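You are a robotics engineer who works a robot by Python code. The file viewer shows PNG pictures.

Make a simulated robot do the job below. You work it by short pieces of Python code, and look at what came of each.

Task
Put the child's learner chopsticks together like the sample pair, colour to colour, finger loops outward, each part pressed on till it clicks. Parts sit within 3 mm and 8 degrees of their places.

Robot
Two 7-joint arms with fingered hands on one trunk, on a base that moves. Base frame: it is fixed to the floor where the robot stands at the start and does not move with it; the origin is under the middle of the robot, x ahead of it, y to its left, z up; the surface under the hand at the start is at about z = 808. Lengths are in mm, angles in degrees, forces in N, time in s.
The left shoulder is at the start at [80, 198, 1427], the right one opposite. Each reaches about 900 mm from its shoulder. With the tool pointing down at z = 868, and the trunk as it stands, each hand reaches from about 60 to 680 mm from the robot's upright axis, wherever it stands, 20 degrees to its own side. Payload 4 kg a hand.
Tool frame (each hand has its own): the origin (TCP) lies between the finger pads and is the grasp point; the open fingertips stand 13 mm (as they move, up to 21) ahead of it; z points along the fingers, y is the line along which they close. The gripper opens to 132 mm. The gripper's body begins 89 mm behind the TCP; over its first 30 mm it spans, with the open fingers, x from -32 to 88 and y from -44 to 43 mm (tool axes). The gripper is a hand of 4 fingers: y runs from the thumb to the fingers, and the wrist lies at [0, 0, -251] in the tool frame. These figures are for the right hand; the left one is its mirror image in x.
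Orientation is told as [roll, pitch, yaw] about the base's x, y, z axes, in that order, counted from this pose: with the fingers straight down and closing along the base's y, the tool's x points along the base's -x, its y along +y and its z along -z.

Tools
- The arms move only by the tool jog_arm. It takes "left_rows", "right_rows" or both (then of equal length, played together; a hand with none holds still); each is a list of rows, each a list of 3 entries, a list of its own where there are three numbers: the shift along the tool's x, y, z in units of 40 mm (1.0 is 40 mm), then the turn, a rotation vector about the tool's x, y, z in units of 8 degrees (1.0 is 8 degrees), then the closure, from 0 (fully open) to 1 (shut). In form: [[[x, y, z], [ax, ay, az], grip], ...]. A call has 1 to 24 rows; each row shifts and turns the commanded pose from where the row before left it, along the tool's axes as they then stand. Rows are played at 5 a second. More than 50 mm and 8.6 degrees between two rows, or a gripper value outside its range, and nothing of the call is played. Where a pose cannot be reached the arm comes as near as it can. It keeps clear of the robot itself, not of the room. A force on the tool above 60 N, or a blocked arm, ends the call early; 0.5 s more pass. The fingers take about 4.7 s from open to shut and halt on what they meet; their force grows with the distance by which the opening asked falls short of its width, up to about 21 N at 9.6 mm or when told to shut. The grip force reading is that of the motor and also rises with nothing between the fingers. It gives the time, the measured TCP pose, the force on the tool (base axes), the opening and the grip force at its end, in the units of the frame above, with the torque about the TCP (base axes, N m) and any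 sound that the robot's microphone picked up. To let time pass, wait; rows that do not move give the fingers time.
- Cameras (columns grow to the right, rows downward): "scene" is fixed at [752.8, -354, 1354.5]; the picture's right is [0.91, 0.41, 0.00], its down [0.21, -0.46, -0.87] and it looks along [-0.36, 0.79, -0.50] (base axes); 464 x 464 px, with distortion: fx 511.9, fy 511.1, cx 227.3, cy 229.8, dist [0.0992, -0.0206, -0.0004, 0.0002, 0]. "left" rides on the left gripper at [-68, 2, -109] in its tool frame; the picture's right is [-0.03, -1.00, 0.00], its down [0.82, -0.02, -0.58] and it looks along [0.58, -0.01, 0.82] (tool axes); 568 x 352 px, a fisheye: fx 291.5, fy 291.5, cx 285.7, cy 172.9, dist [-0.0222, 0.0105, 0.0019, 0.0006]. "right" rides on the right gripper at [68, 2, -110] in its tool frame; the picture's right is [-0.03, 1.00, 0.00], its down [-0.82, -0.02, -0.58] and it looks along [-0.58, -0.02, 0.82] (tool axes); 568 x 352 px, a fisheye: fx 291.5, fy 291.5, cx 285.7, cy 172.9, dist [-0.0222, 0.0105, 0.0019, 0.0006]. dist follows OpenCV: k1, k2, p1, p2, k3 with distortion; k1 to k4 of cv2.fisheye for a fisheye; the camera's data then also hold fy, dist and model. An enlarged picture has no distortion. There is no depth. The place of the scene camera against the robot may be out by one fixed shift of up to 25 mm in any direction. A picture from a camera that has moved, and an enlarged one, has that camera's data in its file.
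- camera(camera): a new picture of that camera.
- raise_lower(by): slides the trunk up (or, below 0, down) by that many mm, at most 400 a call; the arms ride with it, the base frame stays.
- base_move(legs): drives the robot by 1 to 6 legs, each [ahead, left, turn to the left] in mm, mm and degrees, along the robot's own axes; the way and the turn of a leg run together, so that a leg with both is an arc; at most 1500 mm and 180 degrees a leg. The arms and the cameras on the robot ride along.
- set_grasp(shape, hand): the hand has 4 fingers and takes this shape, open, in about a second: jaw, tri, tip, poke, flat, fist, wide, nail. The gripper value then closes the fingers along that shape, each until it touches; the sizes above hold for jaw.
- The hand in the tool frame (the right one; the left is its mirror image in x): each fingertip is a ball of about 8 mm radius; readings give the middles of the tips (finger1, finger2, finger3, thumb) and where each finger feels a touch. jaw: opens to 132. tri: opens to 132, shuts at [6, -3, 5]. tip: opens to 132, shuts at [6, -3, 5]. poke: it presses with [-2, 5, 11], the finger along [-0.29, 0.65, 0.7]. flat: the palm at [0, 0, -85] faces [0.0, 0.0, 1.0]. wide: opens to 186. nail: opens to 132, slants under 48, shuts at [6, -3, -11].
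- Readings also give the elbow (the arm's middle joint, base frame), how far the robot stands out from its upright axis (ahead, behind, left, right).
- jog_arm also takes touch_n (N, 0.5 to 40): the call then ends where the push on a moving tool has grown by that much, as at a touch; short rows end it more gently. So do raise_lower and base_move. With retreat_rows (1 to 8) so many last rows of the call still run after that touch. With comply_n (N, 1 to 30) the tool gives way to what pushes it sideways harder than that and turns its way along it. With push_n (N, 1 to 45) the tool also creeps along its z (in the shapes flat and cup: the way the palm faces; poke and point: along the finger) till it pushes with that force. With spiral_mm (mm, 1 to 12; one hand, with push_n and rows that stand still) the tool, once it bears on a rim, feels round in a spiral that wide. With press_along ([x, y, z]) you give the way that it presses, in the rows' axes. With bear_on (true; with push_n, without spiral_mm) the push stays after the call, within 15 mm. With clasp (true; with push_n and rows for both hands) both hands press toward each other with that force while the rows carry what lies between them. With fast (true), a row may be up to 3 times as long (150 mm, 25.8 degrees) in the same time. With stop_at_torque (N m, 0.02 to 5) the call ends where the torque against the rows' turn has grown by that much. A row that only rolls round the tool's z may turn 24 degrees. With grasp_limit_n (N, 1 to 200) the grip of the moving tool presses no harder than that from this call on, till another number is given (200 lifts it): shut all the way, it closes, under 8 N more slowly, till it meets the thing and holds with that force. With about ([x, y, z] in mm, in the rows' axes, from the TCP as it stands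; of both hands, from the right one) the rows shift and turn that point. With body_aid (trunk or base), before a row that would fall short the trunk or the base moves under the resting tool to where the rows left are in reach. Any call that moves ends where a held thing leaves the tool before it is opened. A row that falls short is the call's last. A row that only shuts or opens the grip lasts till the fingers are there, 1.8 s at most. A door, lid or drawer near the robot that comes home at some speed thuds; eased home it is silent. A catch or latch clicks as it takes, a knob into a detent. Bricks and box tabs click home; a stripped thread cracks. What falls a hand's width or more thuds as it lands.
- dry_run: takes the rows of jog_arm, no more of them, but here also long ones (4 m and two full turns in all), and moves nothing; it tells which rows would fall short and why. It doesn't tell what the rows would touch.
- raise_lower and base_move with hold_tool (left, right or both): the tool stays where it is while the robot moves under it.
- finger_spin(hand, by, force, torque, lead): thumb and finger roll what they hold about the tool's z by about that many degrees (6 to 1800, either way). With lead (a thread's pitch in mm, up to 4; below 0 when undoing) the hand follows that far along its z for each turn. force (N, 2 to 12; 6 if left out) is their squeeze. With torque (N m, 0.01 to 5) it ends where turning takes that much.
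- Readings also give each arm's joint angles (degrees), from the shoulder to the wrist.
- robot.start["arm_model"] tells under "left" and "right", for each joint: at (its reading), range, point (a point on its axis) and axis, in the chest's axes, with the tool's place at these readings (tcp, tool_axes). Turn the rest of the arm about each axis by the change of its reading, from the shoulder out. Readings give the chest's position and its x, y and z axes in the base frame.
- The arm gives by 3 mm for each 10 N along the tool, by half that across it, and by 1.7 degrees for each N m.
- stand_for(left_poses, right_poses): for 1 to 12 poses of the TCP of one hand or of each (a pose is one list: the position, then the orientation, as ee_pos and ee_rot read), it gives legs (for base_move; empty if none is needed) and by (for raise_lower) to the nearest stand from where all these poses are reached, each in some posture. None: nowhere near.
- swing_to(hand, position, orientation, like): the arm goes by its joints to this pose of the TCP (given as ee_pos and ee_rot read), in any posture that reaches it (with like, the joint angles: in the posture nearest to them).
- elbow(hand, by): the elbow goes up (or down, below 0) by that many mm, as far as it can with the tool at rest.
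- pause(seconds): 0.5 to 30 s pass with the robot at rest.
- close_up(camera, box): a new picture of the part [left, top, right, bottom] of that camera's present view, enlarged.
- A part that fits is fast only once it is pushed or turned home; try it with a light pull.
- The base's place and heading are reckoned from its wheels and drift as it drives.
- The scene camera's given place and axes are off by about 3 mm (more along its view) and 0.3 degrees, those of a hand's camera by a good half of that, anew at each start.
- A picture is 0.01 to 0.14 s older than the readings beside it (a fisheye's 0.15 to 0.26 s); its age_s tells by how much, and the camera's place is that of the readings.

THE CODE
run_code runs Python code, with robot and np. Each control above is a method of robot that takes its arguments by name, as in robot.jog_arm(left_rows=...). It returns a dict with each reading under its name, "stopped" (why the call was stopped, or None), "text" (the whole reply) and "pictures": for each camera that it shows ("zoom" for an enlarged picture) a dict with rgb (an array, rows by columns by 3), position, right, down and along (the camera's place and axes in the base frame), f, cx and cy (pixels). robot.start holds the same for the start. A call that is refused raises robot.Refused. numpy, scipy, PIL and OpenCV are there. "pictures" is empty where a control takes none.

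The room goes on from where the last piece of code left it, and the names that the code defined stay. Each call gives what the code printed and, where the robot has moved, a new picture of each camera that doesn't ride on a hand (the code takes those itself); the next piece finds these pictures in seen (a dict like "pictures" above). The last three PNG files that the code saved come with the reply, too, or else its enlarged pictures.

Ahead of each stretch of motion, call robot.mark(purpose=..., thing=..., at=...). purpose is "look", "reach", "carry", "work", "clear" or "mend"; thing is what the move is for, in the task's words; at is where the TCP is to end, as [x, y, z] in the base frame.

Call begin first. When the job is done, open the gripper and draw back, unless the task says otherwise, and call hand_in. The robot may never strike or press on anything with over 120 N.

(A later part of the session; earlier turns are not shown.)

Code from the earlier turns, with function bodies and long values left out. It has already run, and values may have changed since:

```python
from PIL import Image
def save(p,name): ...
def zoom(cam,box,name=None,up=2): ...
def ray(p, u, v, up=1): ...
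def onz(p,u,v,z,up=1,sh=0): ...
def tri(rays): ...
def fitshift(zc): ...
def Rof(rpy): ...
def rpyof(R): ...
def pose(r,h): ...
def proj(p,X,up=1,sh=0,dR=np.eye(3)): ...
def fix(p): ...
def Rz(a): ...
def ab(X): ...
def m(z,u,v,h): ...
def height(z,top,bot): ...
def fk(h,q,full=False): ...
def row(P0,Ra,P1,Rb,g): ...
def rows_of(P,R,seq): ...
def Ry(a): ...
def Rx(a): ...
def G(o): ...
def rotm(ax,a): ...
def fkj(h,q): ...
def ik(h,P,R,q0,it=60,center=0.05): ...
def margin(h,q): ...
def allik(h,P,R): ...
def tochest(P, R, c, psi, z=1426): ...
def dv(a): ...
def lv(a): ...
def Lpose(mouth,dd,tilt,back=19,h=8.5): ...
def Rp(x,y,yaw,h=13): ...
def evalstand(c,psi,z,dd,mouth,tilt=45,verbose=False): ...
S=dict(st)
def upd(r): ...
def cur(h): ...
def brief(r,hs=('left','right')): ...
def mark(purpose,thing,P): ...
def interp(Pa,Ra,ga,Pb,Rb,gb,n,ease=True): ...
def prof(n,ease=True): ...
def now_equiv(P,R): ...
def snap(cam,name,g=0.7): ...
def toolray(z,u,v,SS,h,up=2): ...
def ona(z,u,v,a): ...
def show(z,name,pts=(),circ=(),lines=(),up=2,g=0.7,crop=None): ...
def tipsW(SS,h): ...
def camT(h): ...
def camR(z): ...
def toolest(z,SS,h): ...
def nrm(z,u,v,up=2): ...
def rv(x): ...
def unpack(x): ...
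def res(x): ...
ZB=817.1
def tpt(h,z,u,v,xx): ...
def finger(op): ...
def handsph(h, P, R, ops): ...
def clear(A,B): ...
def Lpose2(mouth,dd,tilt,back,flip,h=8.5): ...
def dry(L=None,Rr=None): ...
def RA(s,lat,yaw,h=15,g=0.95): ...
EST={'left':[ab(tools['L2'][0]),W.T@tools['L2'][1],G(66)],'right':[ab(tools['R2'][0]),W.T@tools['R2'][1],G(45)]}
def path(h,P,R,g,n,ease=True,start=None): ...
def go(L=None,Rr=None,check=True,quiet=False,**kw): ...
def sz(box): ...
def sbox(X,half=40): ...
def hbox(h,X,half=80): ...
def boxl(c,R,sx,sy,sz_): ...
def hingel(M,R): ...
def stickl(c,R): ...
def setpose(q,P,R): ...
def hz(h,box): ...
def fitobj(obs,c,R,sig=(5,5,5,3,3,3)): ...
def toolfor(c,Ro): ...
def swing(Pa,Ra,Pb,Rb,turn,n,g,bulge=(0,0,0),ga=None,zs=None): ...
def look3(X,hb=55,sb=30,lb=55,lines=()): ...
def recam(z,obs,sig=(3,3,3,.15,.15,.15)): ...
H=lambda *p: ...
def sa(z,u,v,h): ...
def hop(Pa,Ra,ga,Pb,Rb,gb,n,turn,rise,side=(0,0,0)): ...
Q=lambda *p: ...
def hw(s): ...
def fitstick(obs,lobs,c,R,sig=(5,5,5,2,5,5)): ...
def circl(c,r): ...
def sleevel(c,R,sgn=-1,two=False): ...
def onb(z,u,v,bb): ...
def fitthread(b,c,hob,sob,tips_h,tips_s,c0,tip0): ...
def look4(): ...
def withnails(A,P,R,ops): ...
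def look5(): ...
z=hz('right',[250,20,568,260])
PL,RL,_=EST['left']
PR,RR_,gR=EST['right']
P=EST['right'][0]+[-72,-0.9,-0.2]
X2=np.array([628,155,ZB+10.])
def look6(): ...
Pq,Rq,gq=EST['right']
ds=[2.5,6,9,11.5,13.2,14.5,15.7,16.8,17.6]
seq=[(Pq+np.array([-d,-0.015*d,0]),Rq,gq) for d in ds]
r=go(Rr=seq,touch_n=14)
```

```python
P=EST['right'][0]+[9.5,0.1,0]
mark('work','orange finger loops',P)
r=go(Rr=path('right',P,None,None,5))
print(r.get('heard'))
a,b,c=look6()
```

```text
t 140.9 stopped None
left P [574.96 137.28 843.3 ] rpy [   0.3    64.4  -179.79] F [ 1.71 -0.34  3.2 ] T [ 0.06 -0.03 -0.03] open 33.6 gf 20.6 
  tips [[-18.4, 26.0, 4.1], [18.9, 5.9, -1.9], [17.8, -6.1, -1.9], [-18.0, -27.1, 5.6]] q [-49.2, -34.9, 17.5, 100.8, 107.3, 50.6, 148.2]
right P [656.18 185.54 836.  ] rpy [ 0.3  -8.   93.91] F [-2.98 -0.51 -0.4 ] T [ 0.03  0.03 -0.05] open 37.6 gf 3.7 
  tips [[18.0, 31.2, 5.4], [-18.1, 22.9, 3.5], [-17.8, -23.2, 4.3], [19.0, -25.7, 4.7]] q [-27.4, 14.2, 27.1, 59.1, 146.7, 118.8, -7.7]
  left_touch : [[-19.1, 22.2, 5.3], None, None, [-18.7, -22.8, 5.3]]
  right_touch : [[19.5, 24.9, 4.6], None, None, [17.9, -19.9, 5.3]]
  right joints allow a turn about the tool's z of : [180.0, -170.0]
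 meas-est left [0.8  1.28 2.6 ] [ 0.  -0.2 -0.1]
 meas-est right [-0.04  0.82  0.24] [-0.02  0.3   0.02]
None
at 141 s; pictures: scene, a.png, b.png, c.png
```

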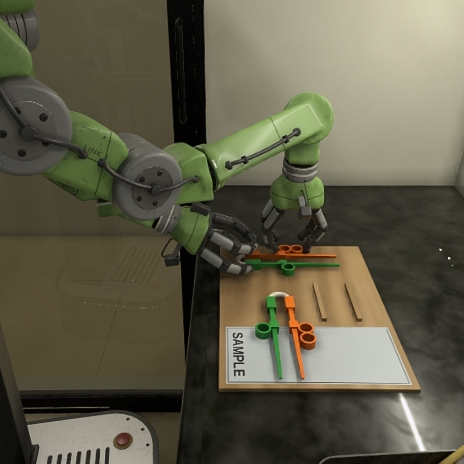

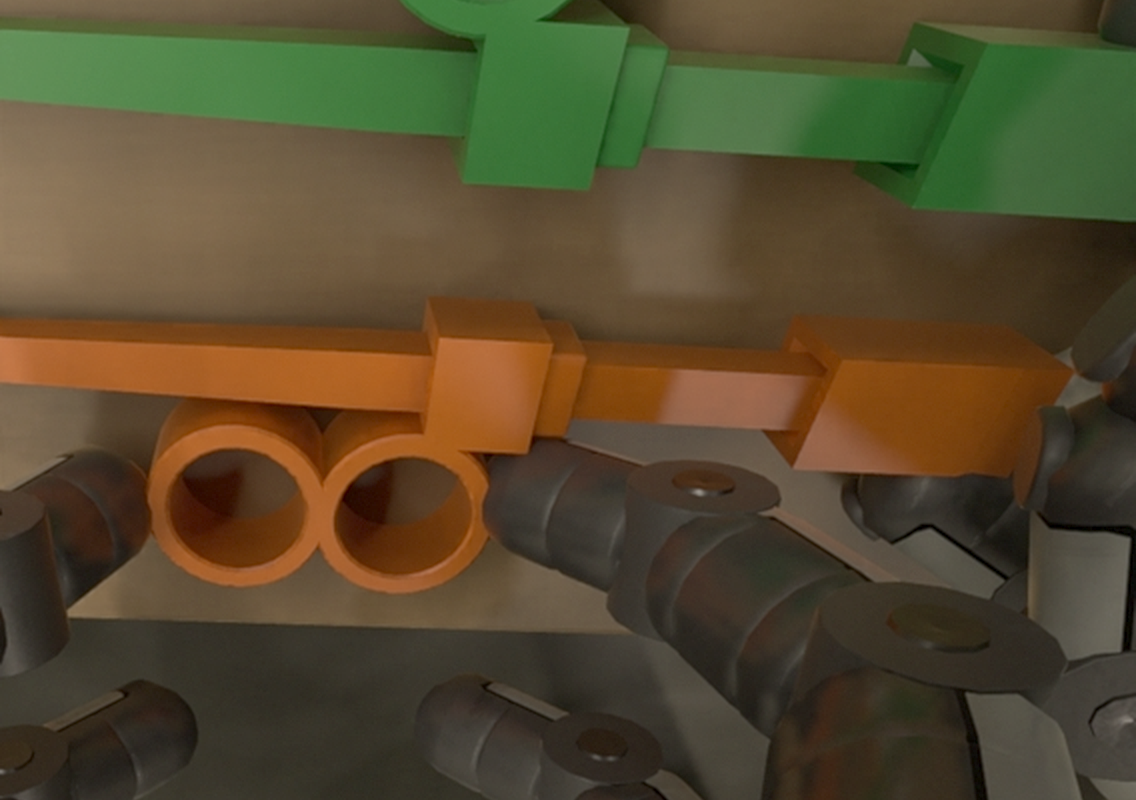

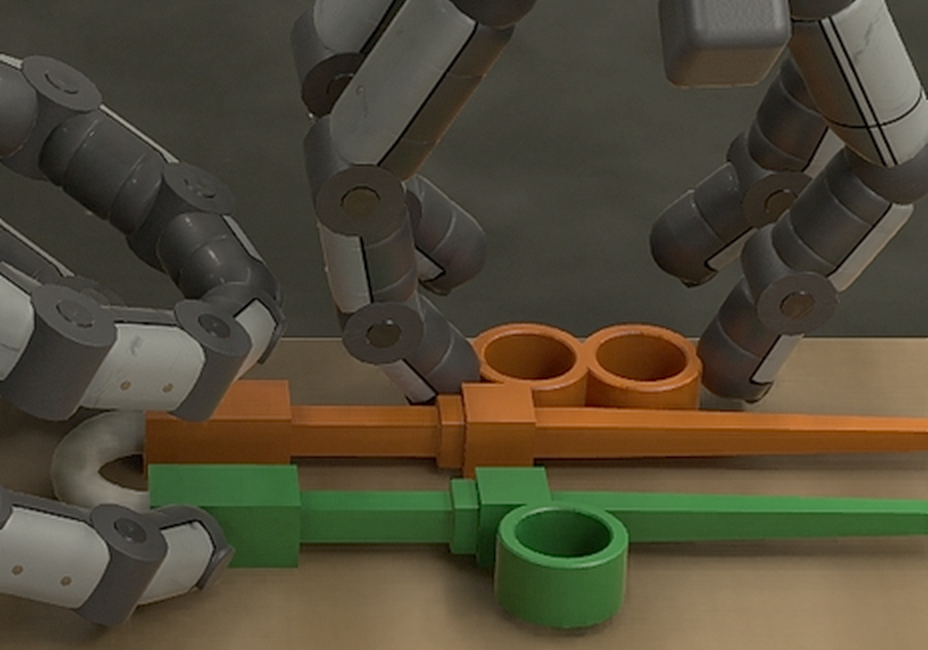

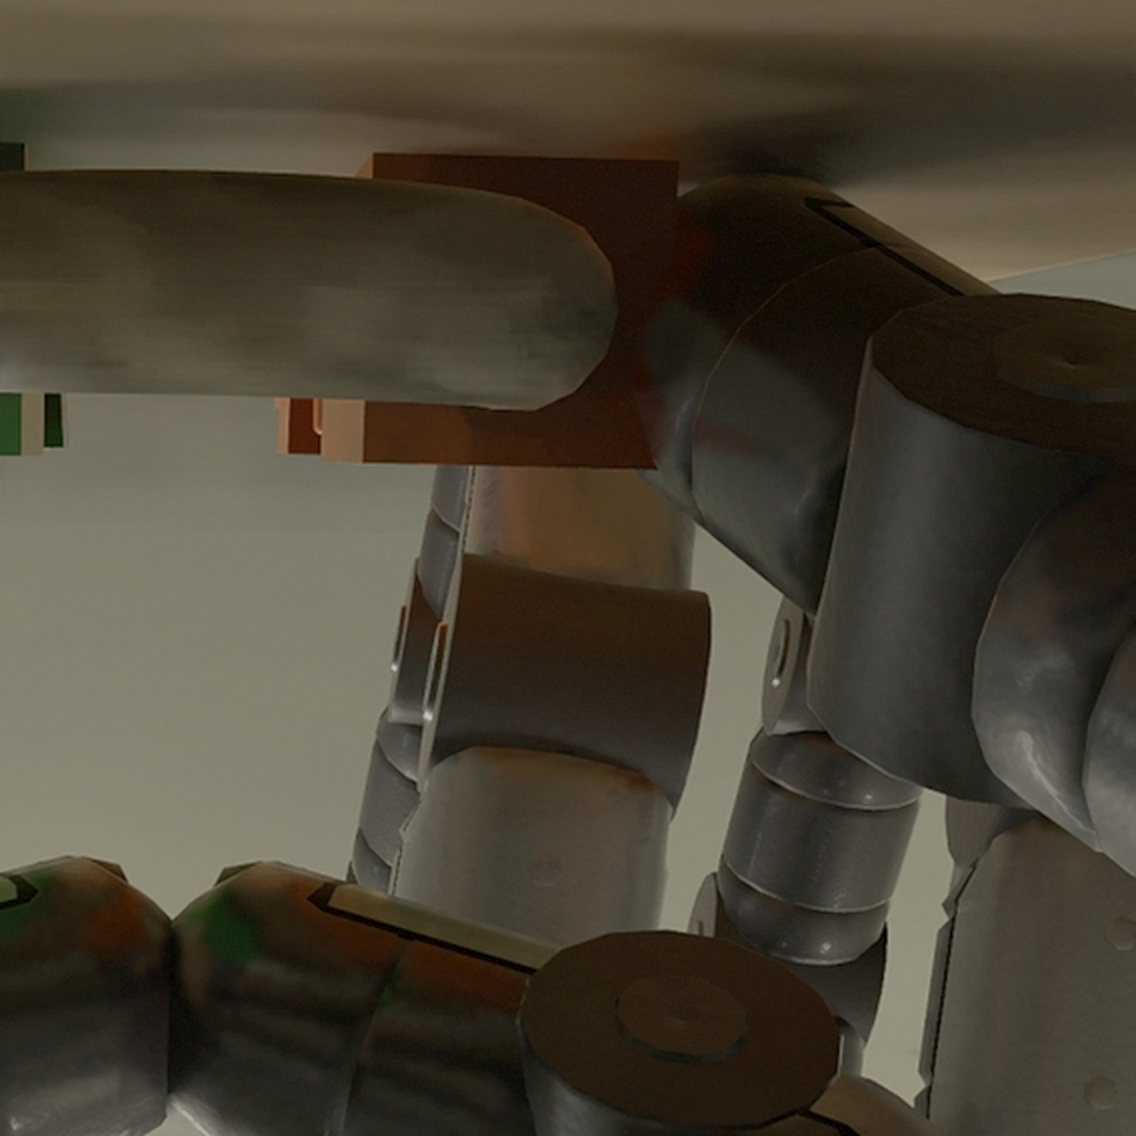

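```python
PR,RR_,gR=EST['right'];PL,RL,gL=EST['left']
g1=G(58)
seqR=path('right',PR+[-3.5,0.5,0],None,g1,5,ease=False)
Pa=seqR[-1][0]; Pb=np.array([665,105,965.]); Rb=Rz(-8)@RR_
n=14
s=np.linspace(0,1,n+1)[1:]; s=s*s*(3-2*s)
C1=Pa+[2,3,70]; C2=Pb+[0,50,-15]
for t in s:
    Pt=(1-t)**3*Pa+3*(1-t)**2*t*C1+3*(1-t)*t*t*C2+t**3*Pb
    seqR.append((Pt,Rz(-8*t*t)@RR_,g1))
seqL=[(PL,RL,gL)]*8+[(PL+[0,0,2.0*(k/11)],RL,gL+(G(60)-gL)*k/11) for k in range(1,12)]
print(len(seqR),len(seqL))
print([round(clear(handsph('left',l[0],l[1],(132*(1-l[2]),max(38,132*(1-l[2])))),handsph('right',q[0],q[1],(max(42,132*(1-q[2])),132*(1-q[2])))),1) for l,q in zip(seqL,seqR)])
print([round(clear(handsph('left',l[0],l[1],(max(38,132*(1-l[2])),132*(1-l[2]))),handsph('right',q[0],q[1],(max(42,132*(1-q[2])),132*(1-q[2])))),1) for l,q in zip(seqL,seqR)])
print(dry(seqL,seqR))
```

```text
19 19
[np.float64(12.8), np.float64(11.3), np.float64(9.6), np.float64(8.0), np.float64(6.2), np.float64(7.0), np.float64(7.1), np.float64(11.4), np.float64(20.3), np.float64(28.9), np.float64(40.0), np.float64(53.3), np.float64(66.4), np.float64(75.5), np.float64(80.7), np.float64(84.2), np.float64(86.7), np.float64(88.1), np.float64(88.5)]
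[np.float64(8.6), np.float64(6.8), np.float64(4.6), np.float64(2.3), np.float64(0.0), np.float64(0.7), np.float64(1.7), np.float64(7.9), np.float64(17.4), np.float64(27.8), np.float64(40.7), np.float64(54.7), np.float64(66.6), np.float64(75.9), np.float64(80.7), np.float64(84.2), np.float64(86.7), np.float64(88.1), np.float64(88.5)]
every row is in reach
at 141 s; pictures: scene
```

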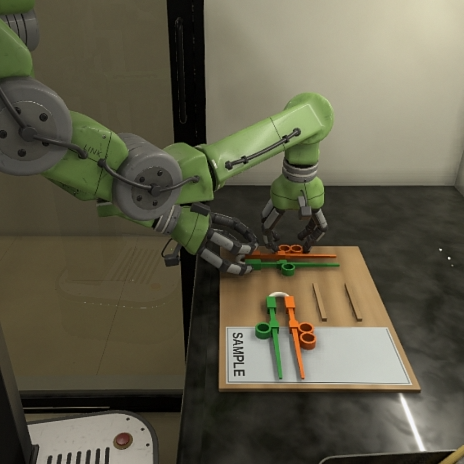

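```python
mark('clear','learner chopsticks',Pb)
r=go(L=seqL,Rr=seqR)
print(r.get('heard'))
c=sz(sbox(np.array([610,130,ZB+15]),90));show(c,'a.png')
a=robot.camera(camera='left')['pictures']['left'];Image.fromarray(a['rgb']).resize((1136,704),Image.LANCZOS).point(lambda x:255*(x/255)**0.7).save('b.png')
b=hz('right',hbox('right',np.array([620,137,ZB+8]),110));show(b,'c.png')
```

```text
t 146.4 stopped None
left P [574.24 137.38 841.9 ] rpy [   0.6    64.2  -179.29] F [ 0.16 -0.62  2.7 ] T [-0.08 -0.02  0.01] open 64.1 gf 5.9 
  tips [[-18.3, 43.4, 4.6], [18.6, 37.4, 4.4], [18.1, -38.3, 5.3], [-18.3, -41.5, 4.8]] q [-49.3, -34.1, 15.7, 102.1, 107.6, 51.0, 147.8]
right P [664.12 104.56 965.6 ] rpy [-0.1  -8.   85.91] F [ 0.27 -0.12  0.2 ] T [-0.02  0.03  0.  ] open 57.5 gf 0.2 
  tips [[18.2, 36.8, 5.8], [-18.1, 37.3, 5.1], [-17.9, -37.2, 5.6], [19.9, -36.4, 5.0]] q [-18.7, -0.7, 58.1, 60.5, 125.8, 149.8, -27.6]
  left_touch : [[-23.0, 45.1, 14.7], None, None, [-22.7, -43.9, 13.2]]
  left joints allow a turn about the tool's z of : [340.0, -20.0]
  right joints allow a turn about the tool's z of : [210.0, -160.0]
 meas-est left [ 0.08  1.39 -0.8 ] [-0.13 -0.    0.13]
 meas-est right [-0.88 -0.44  0.6 ] [-0.01 -0.1  -0.04]
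None
at 146 s; pictures: scene, a.png, b.png, c.png
```

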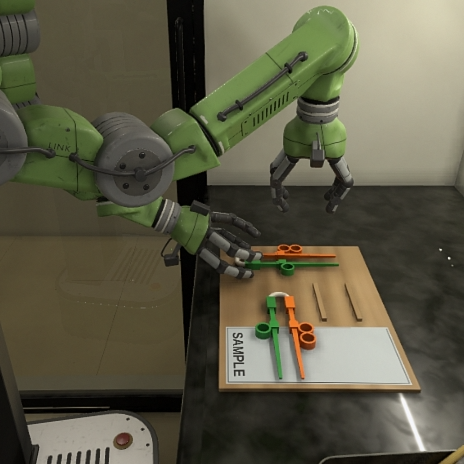

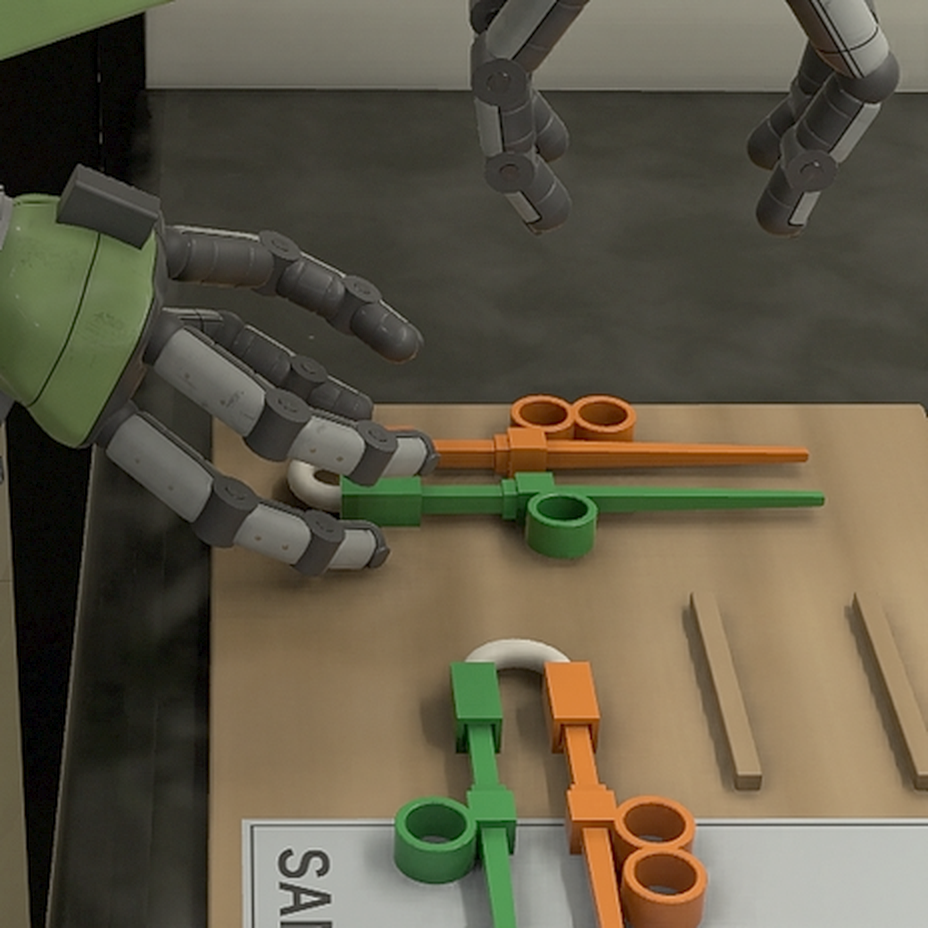

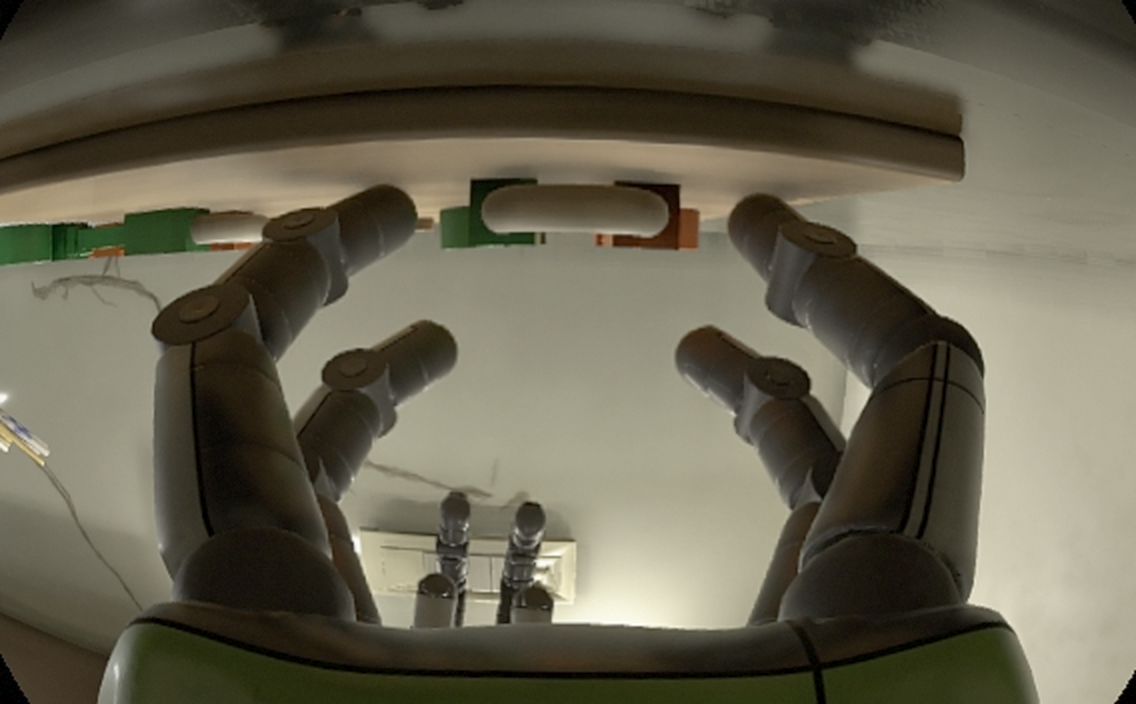

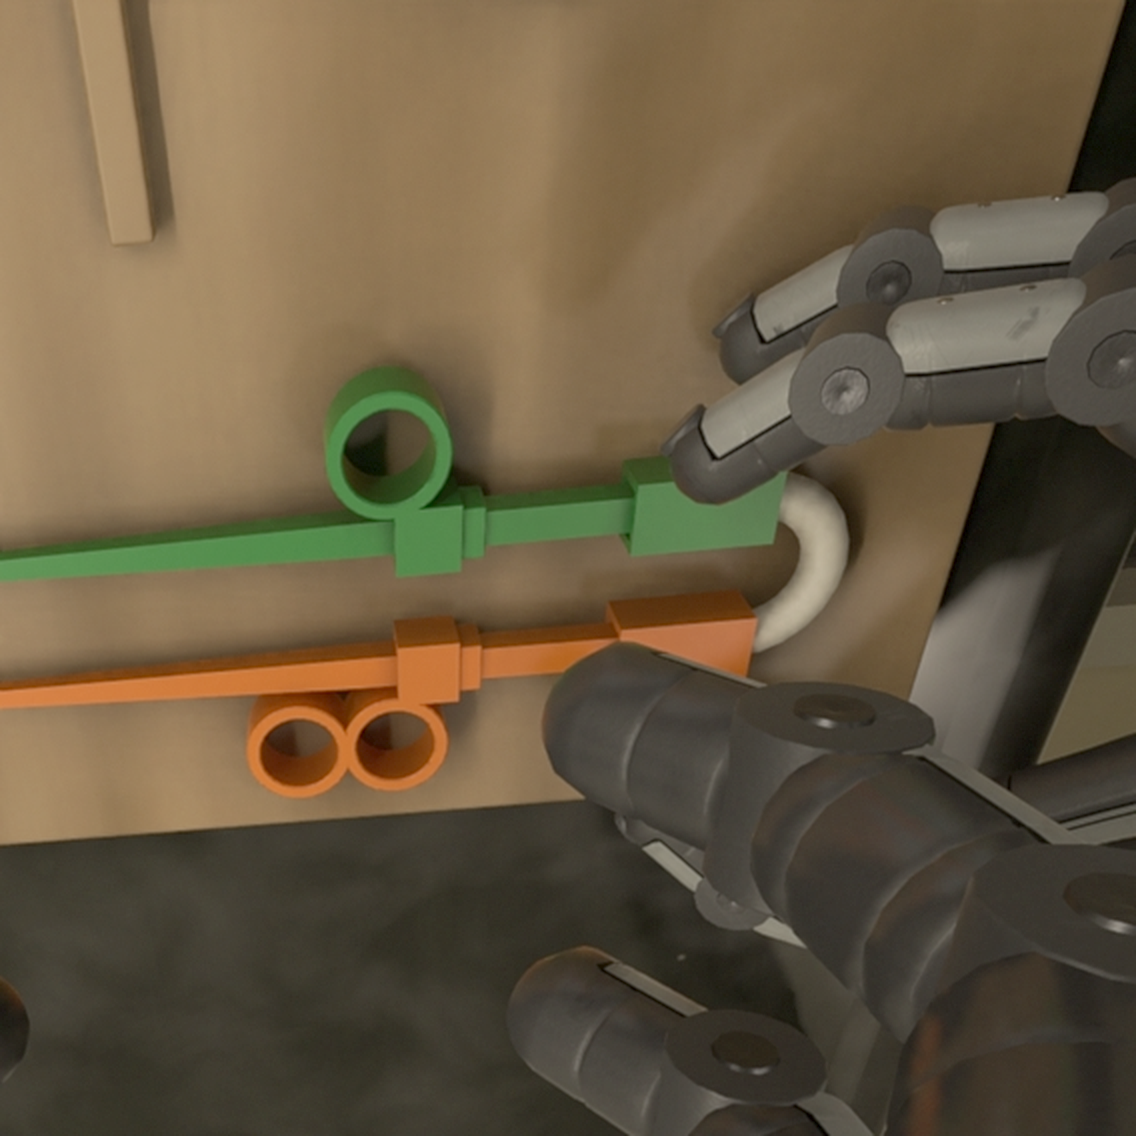

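```python
PL,RL,gL=EST['left']
Pb=PL+[-50,25,85]; n=9
s=np.linspace(0,1,n+1)[1:]; s=s*s*(3-2*s)
C1=PL+[0,0,40]; C2=Pb+[25,-12,-15]
seqL=[((1-t)**3*PL+3*(1-t)**2*t*C1+3*(1-t)*t*t*C2+t**3*Pb,RL,gL+(G(85)-gL)*t) for t in s]
print({k:ab(np.array(v)) for k,v in S.items() if 'elbow' in k and np.size(v)==3})
mark('clear','learner chopsticks',Pb)
r=go(L=seqL)
print(r.get('heard'))
c=sz(sbox(np.array([640,30,ZB+8]),135));show(c,'a.png')
c2=sz(sbox(np.array([625,135,ZB+8]),62));show(c2,'b.png',crop=(0,250,928,700))
c3=sz(sbox(np.array([618,-25,ZB+8]),62));show(c3,'c.png')
```

```text
{'left_elbow': array([ 121.88,  333.37, 1022.6 ]), 'right_elbow': array([ 402.6 ,  -58.92, 1102.  ])}
t 148.6 stopped None
left P [523.45 160.74 928.7 ] rpy [   0.2    64.   -179.79] F [-0.18  0.08 -0.1 ] T [0.01 0.05 0.03] open 84.4 gf 0.0 
  tips [[-18.9, 50.0, 6.9], [18.0, 49.7, 6.6], [18.2, -49.8, 5.1], [-18.0, -51.6, 4.7]] q [-55.8, -49.4, 21.9, 120.8, 107.8, 63.9, 137.8]
right P [664.51 104.94 965.6 ] rpy [-0.1  -8.   85.91] F [-0.05  0.13  0.  ] T [-0.03  0.   -0.03] open 57.5 gf 0.1 
  tips [[18.2, 36.8, 5.8], [-18.1, 37.3, 5.1], [-17.9, -37.2, 5.6], [19.9, -36.4, 5.0]] q [-18.7, -0.5, 58.1, 60.4, 125.8, 149.7, -27.6]
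  left joints allow a turn about the tool's z of : [310.0, -30.0]
 meas-est left [-0.7  -0.25  1.  ] [ 0.04  0.2  -0.01]
 meas-est right [-0.49 -0.06  0.6 ] [-0.01 -0.1  -0.04]
None
at 149 s; pictures: scene, a.png, b.png, c.png
```

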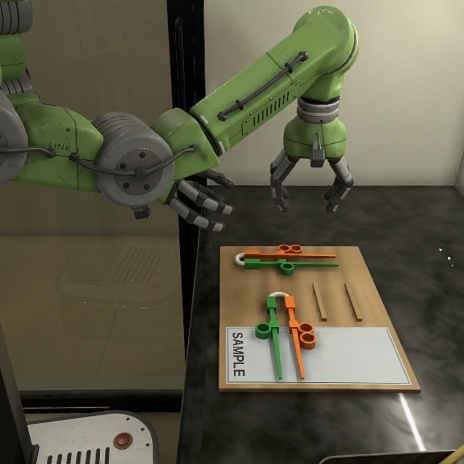

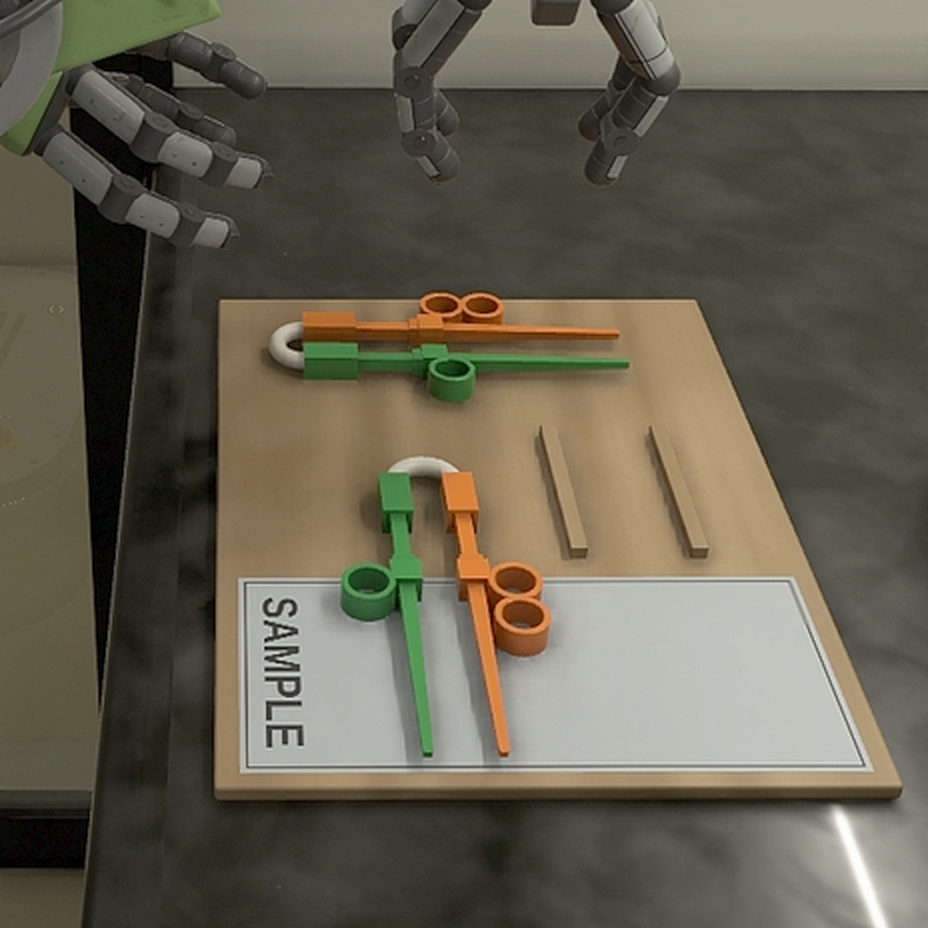

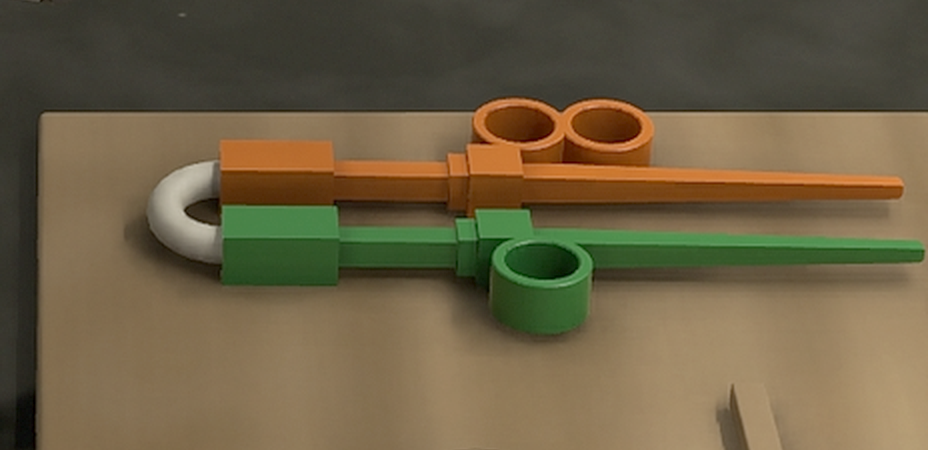

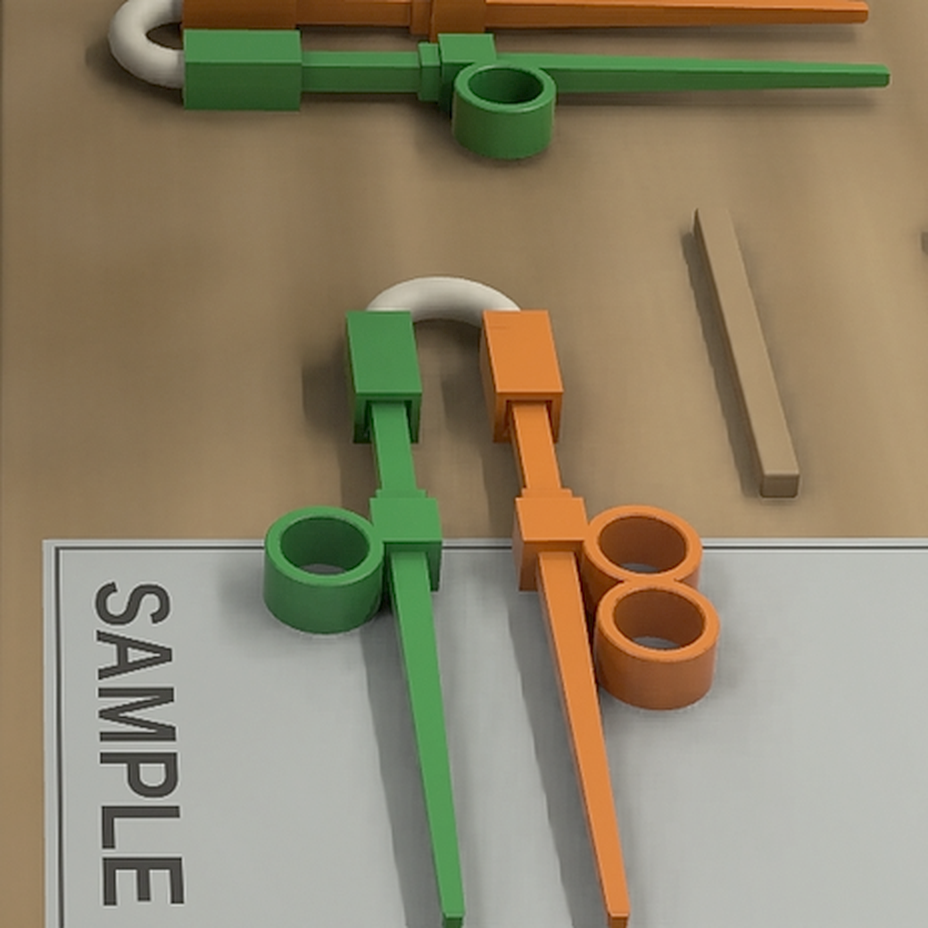

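```python
def m(z,dy,pts):
    return {k:sa(z,u,v+dy,h) for k,(u,v,h) in pts.items()}
mine_o=m(c2,250,dict(back=(220,150,15),mouth=(333,151,15),sleeve=(522,155,14.25),tip=(902,182,9.4),ring=(608,122,13.8)))
mine_g=m(c2,250,dict(back=(222,216,15),mouth=(338,217,15),sleeve=(531,220,14.25),tip=(923,246,9.4),ring=(541,262,13.8)))
smp_o=m(c3,0,dict(back=(515,311,15),mouth=(529,392,15),sleeve=(553,541,14.25),tip=(619,918,9.4),ring=(658,619,13.8)))
smp_g=m(c3,0,dict(back=(379,311,15),mouth=(388,392,15),sleeve=(409,541,14.25),tip=(453,918,9.4),ring=(323,543,13.8)))
for n,d,ax in (('mine orange',mine_o,(1,0)),('sample orange',smp_o,(0,-1)),('mine green',mine_g,(1,0)),('sample green',smp_g,(0,-1))):
    e=np.array(ax,float);f=np.array([-e[1],e[0]])
    print(n,{k:(round(float((d[k]-d['back'])[:2]@e),1),round(float((d[k]-d['back'])[:2]@f),1)) for k in ('mouth','sleeve','ring','tip')})
print('tip gaps',np.linalg.norm(mine_o['tip']-mine_g['tip']),np.linalg.norm(smp_o['tip']-smp_g['tip']))
print('hinge line',mine_o['mouth']-mine_g['mouth'],smp_o['mouth']-smp_g['mouth'])
```

```text
mine orange {'mouth': (28.1, -0.5), 'sleeve': (75.2, -1.2), 'ring': (98.6, 14.9), 'tip': (169.5, -6.1)}
sample orange {'mouth': (27.8, -0.1), 'sleeve': (74.1, -0.6), 'ring': (96.5, 17.4), 'tip': (170.2, 0.2)}
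mine green {'mouth': (28.1, -0.5), 'sleeve': (74.9, -0.7), 'ring': (75.5, -18.0), 'tip': (169.8, -4.8)}
sample green {'mouth': (27.8, -0.3), 'sleeve': (74.1, 0.1), 'ring': (74.1, -17.2), 'tip': (170.2, -0.1)}
tip gaps 28.347299065249743 29.888194315547167
hinge line [ 0.62 29.6   0.  ] [29.79 -0.07  0.  ]
at 149 s; pictures: none, as the robot has not moved
```

Request:
hand_in()

```text
Handed in.
```

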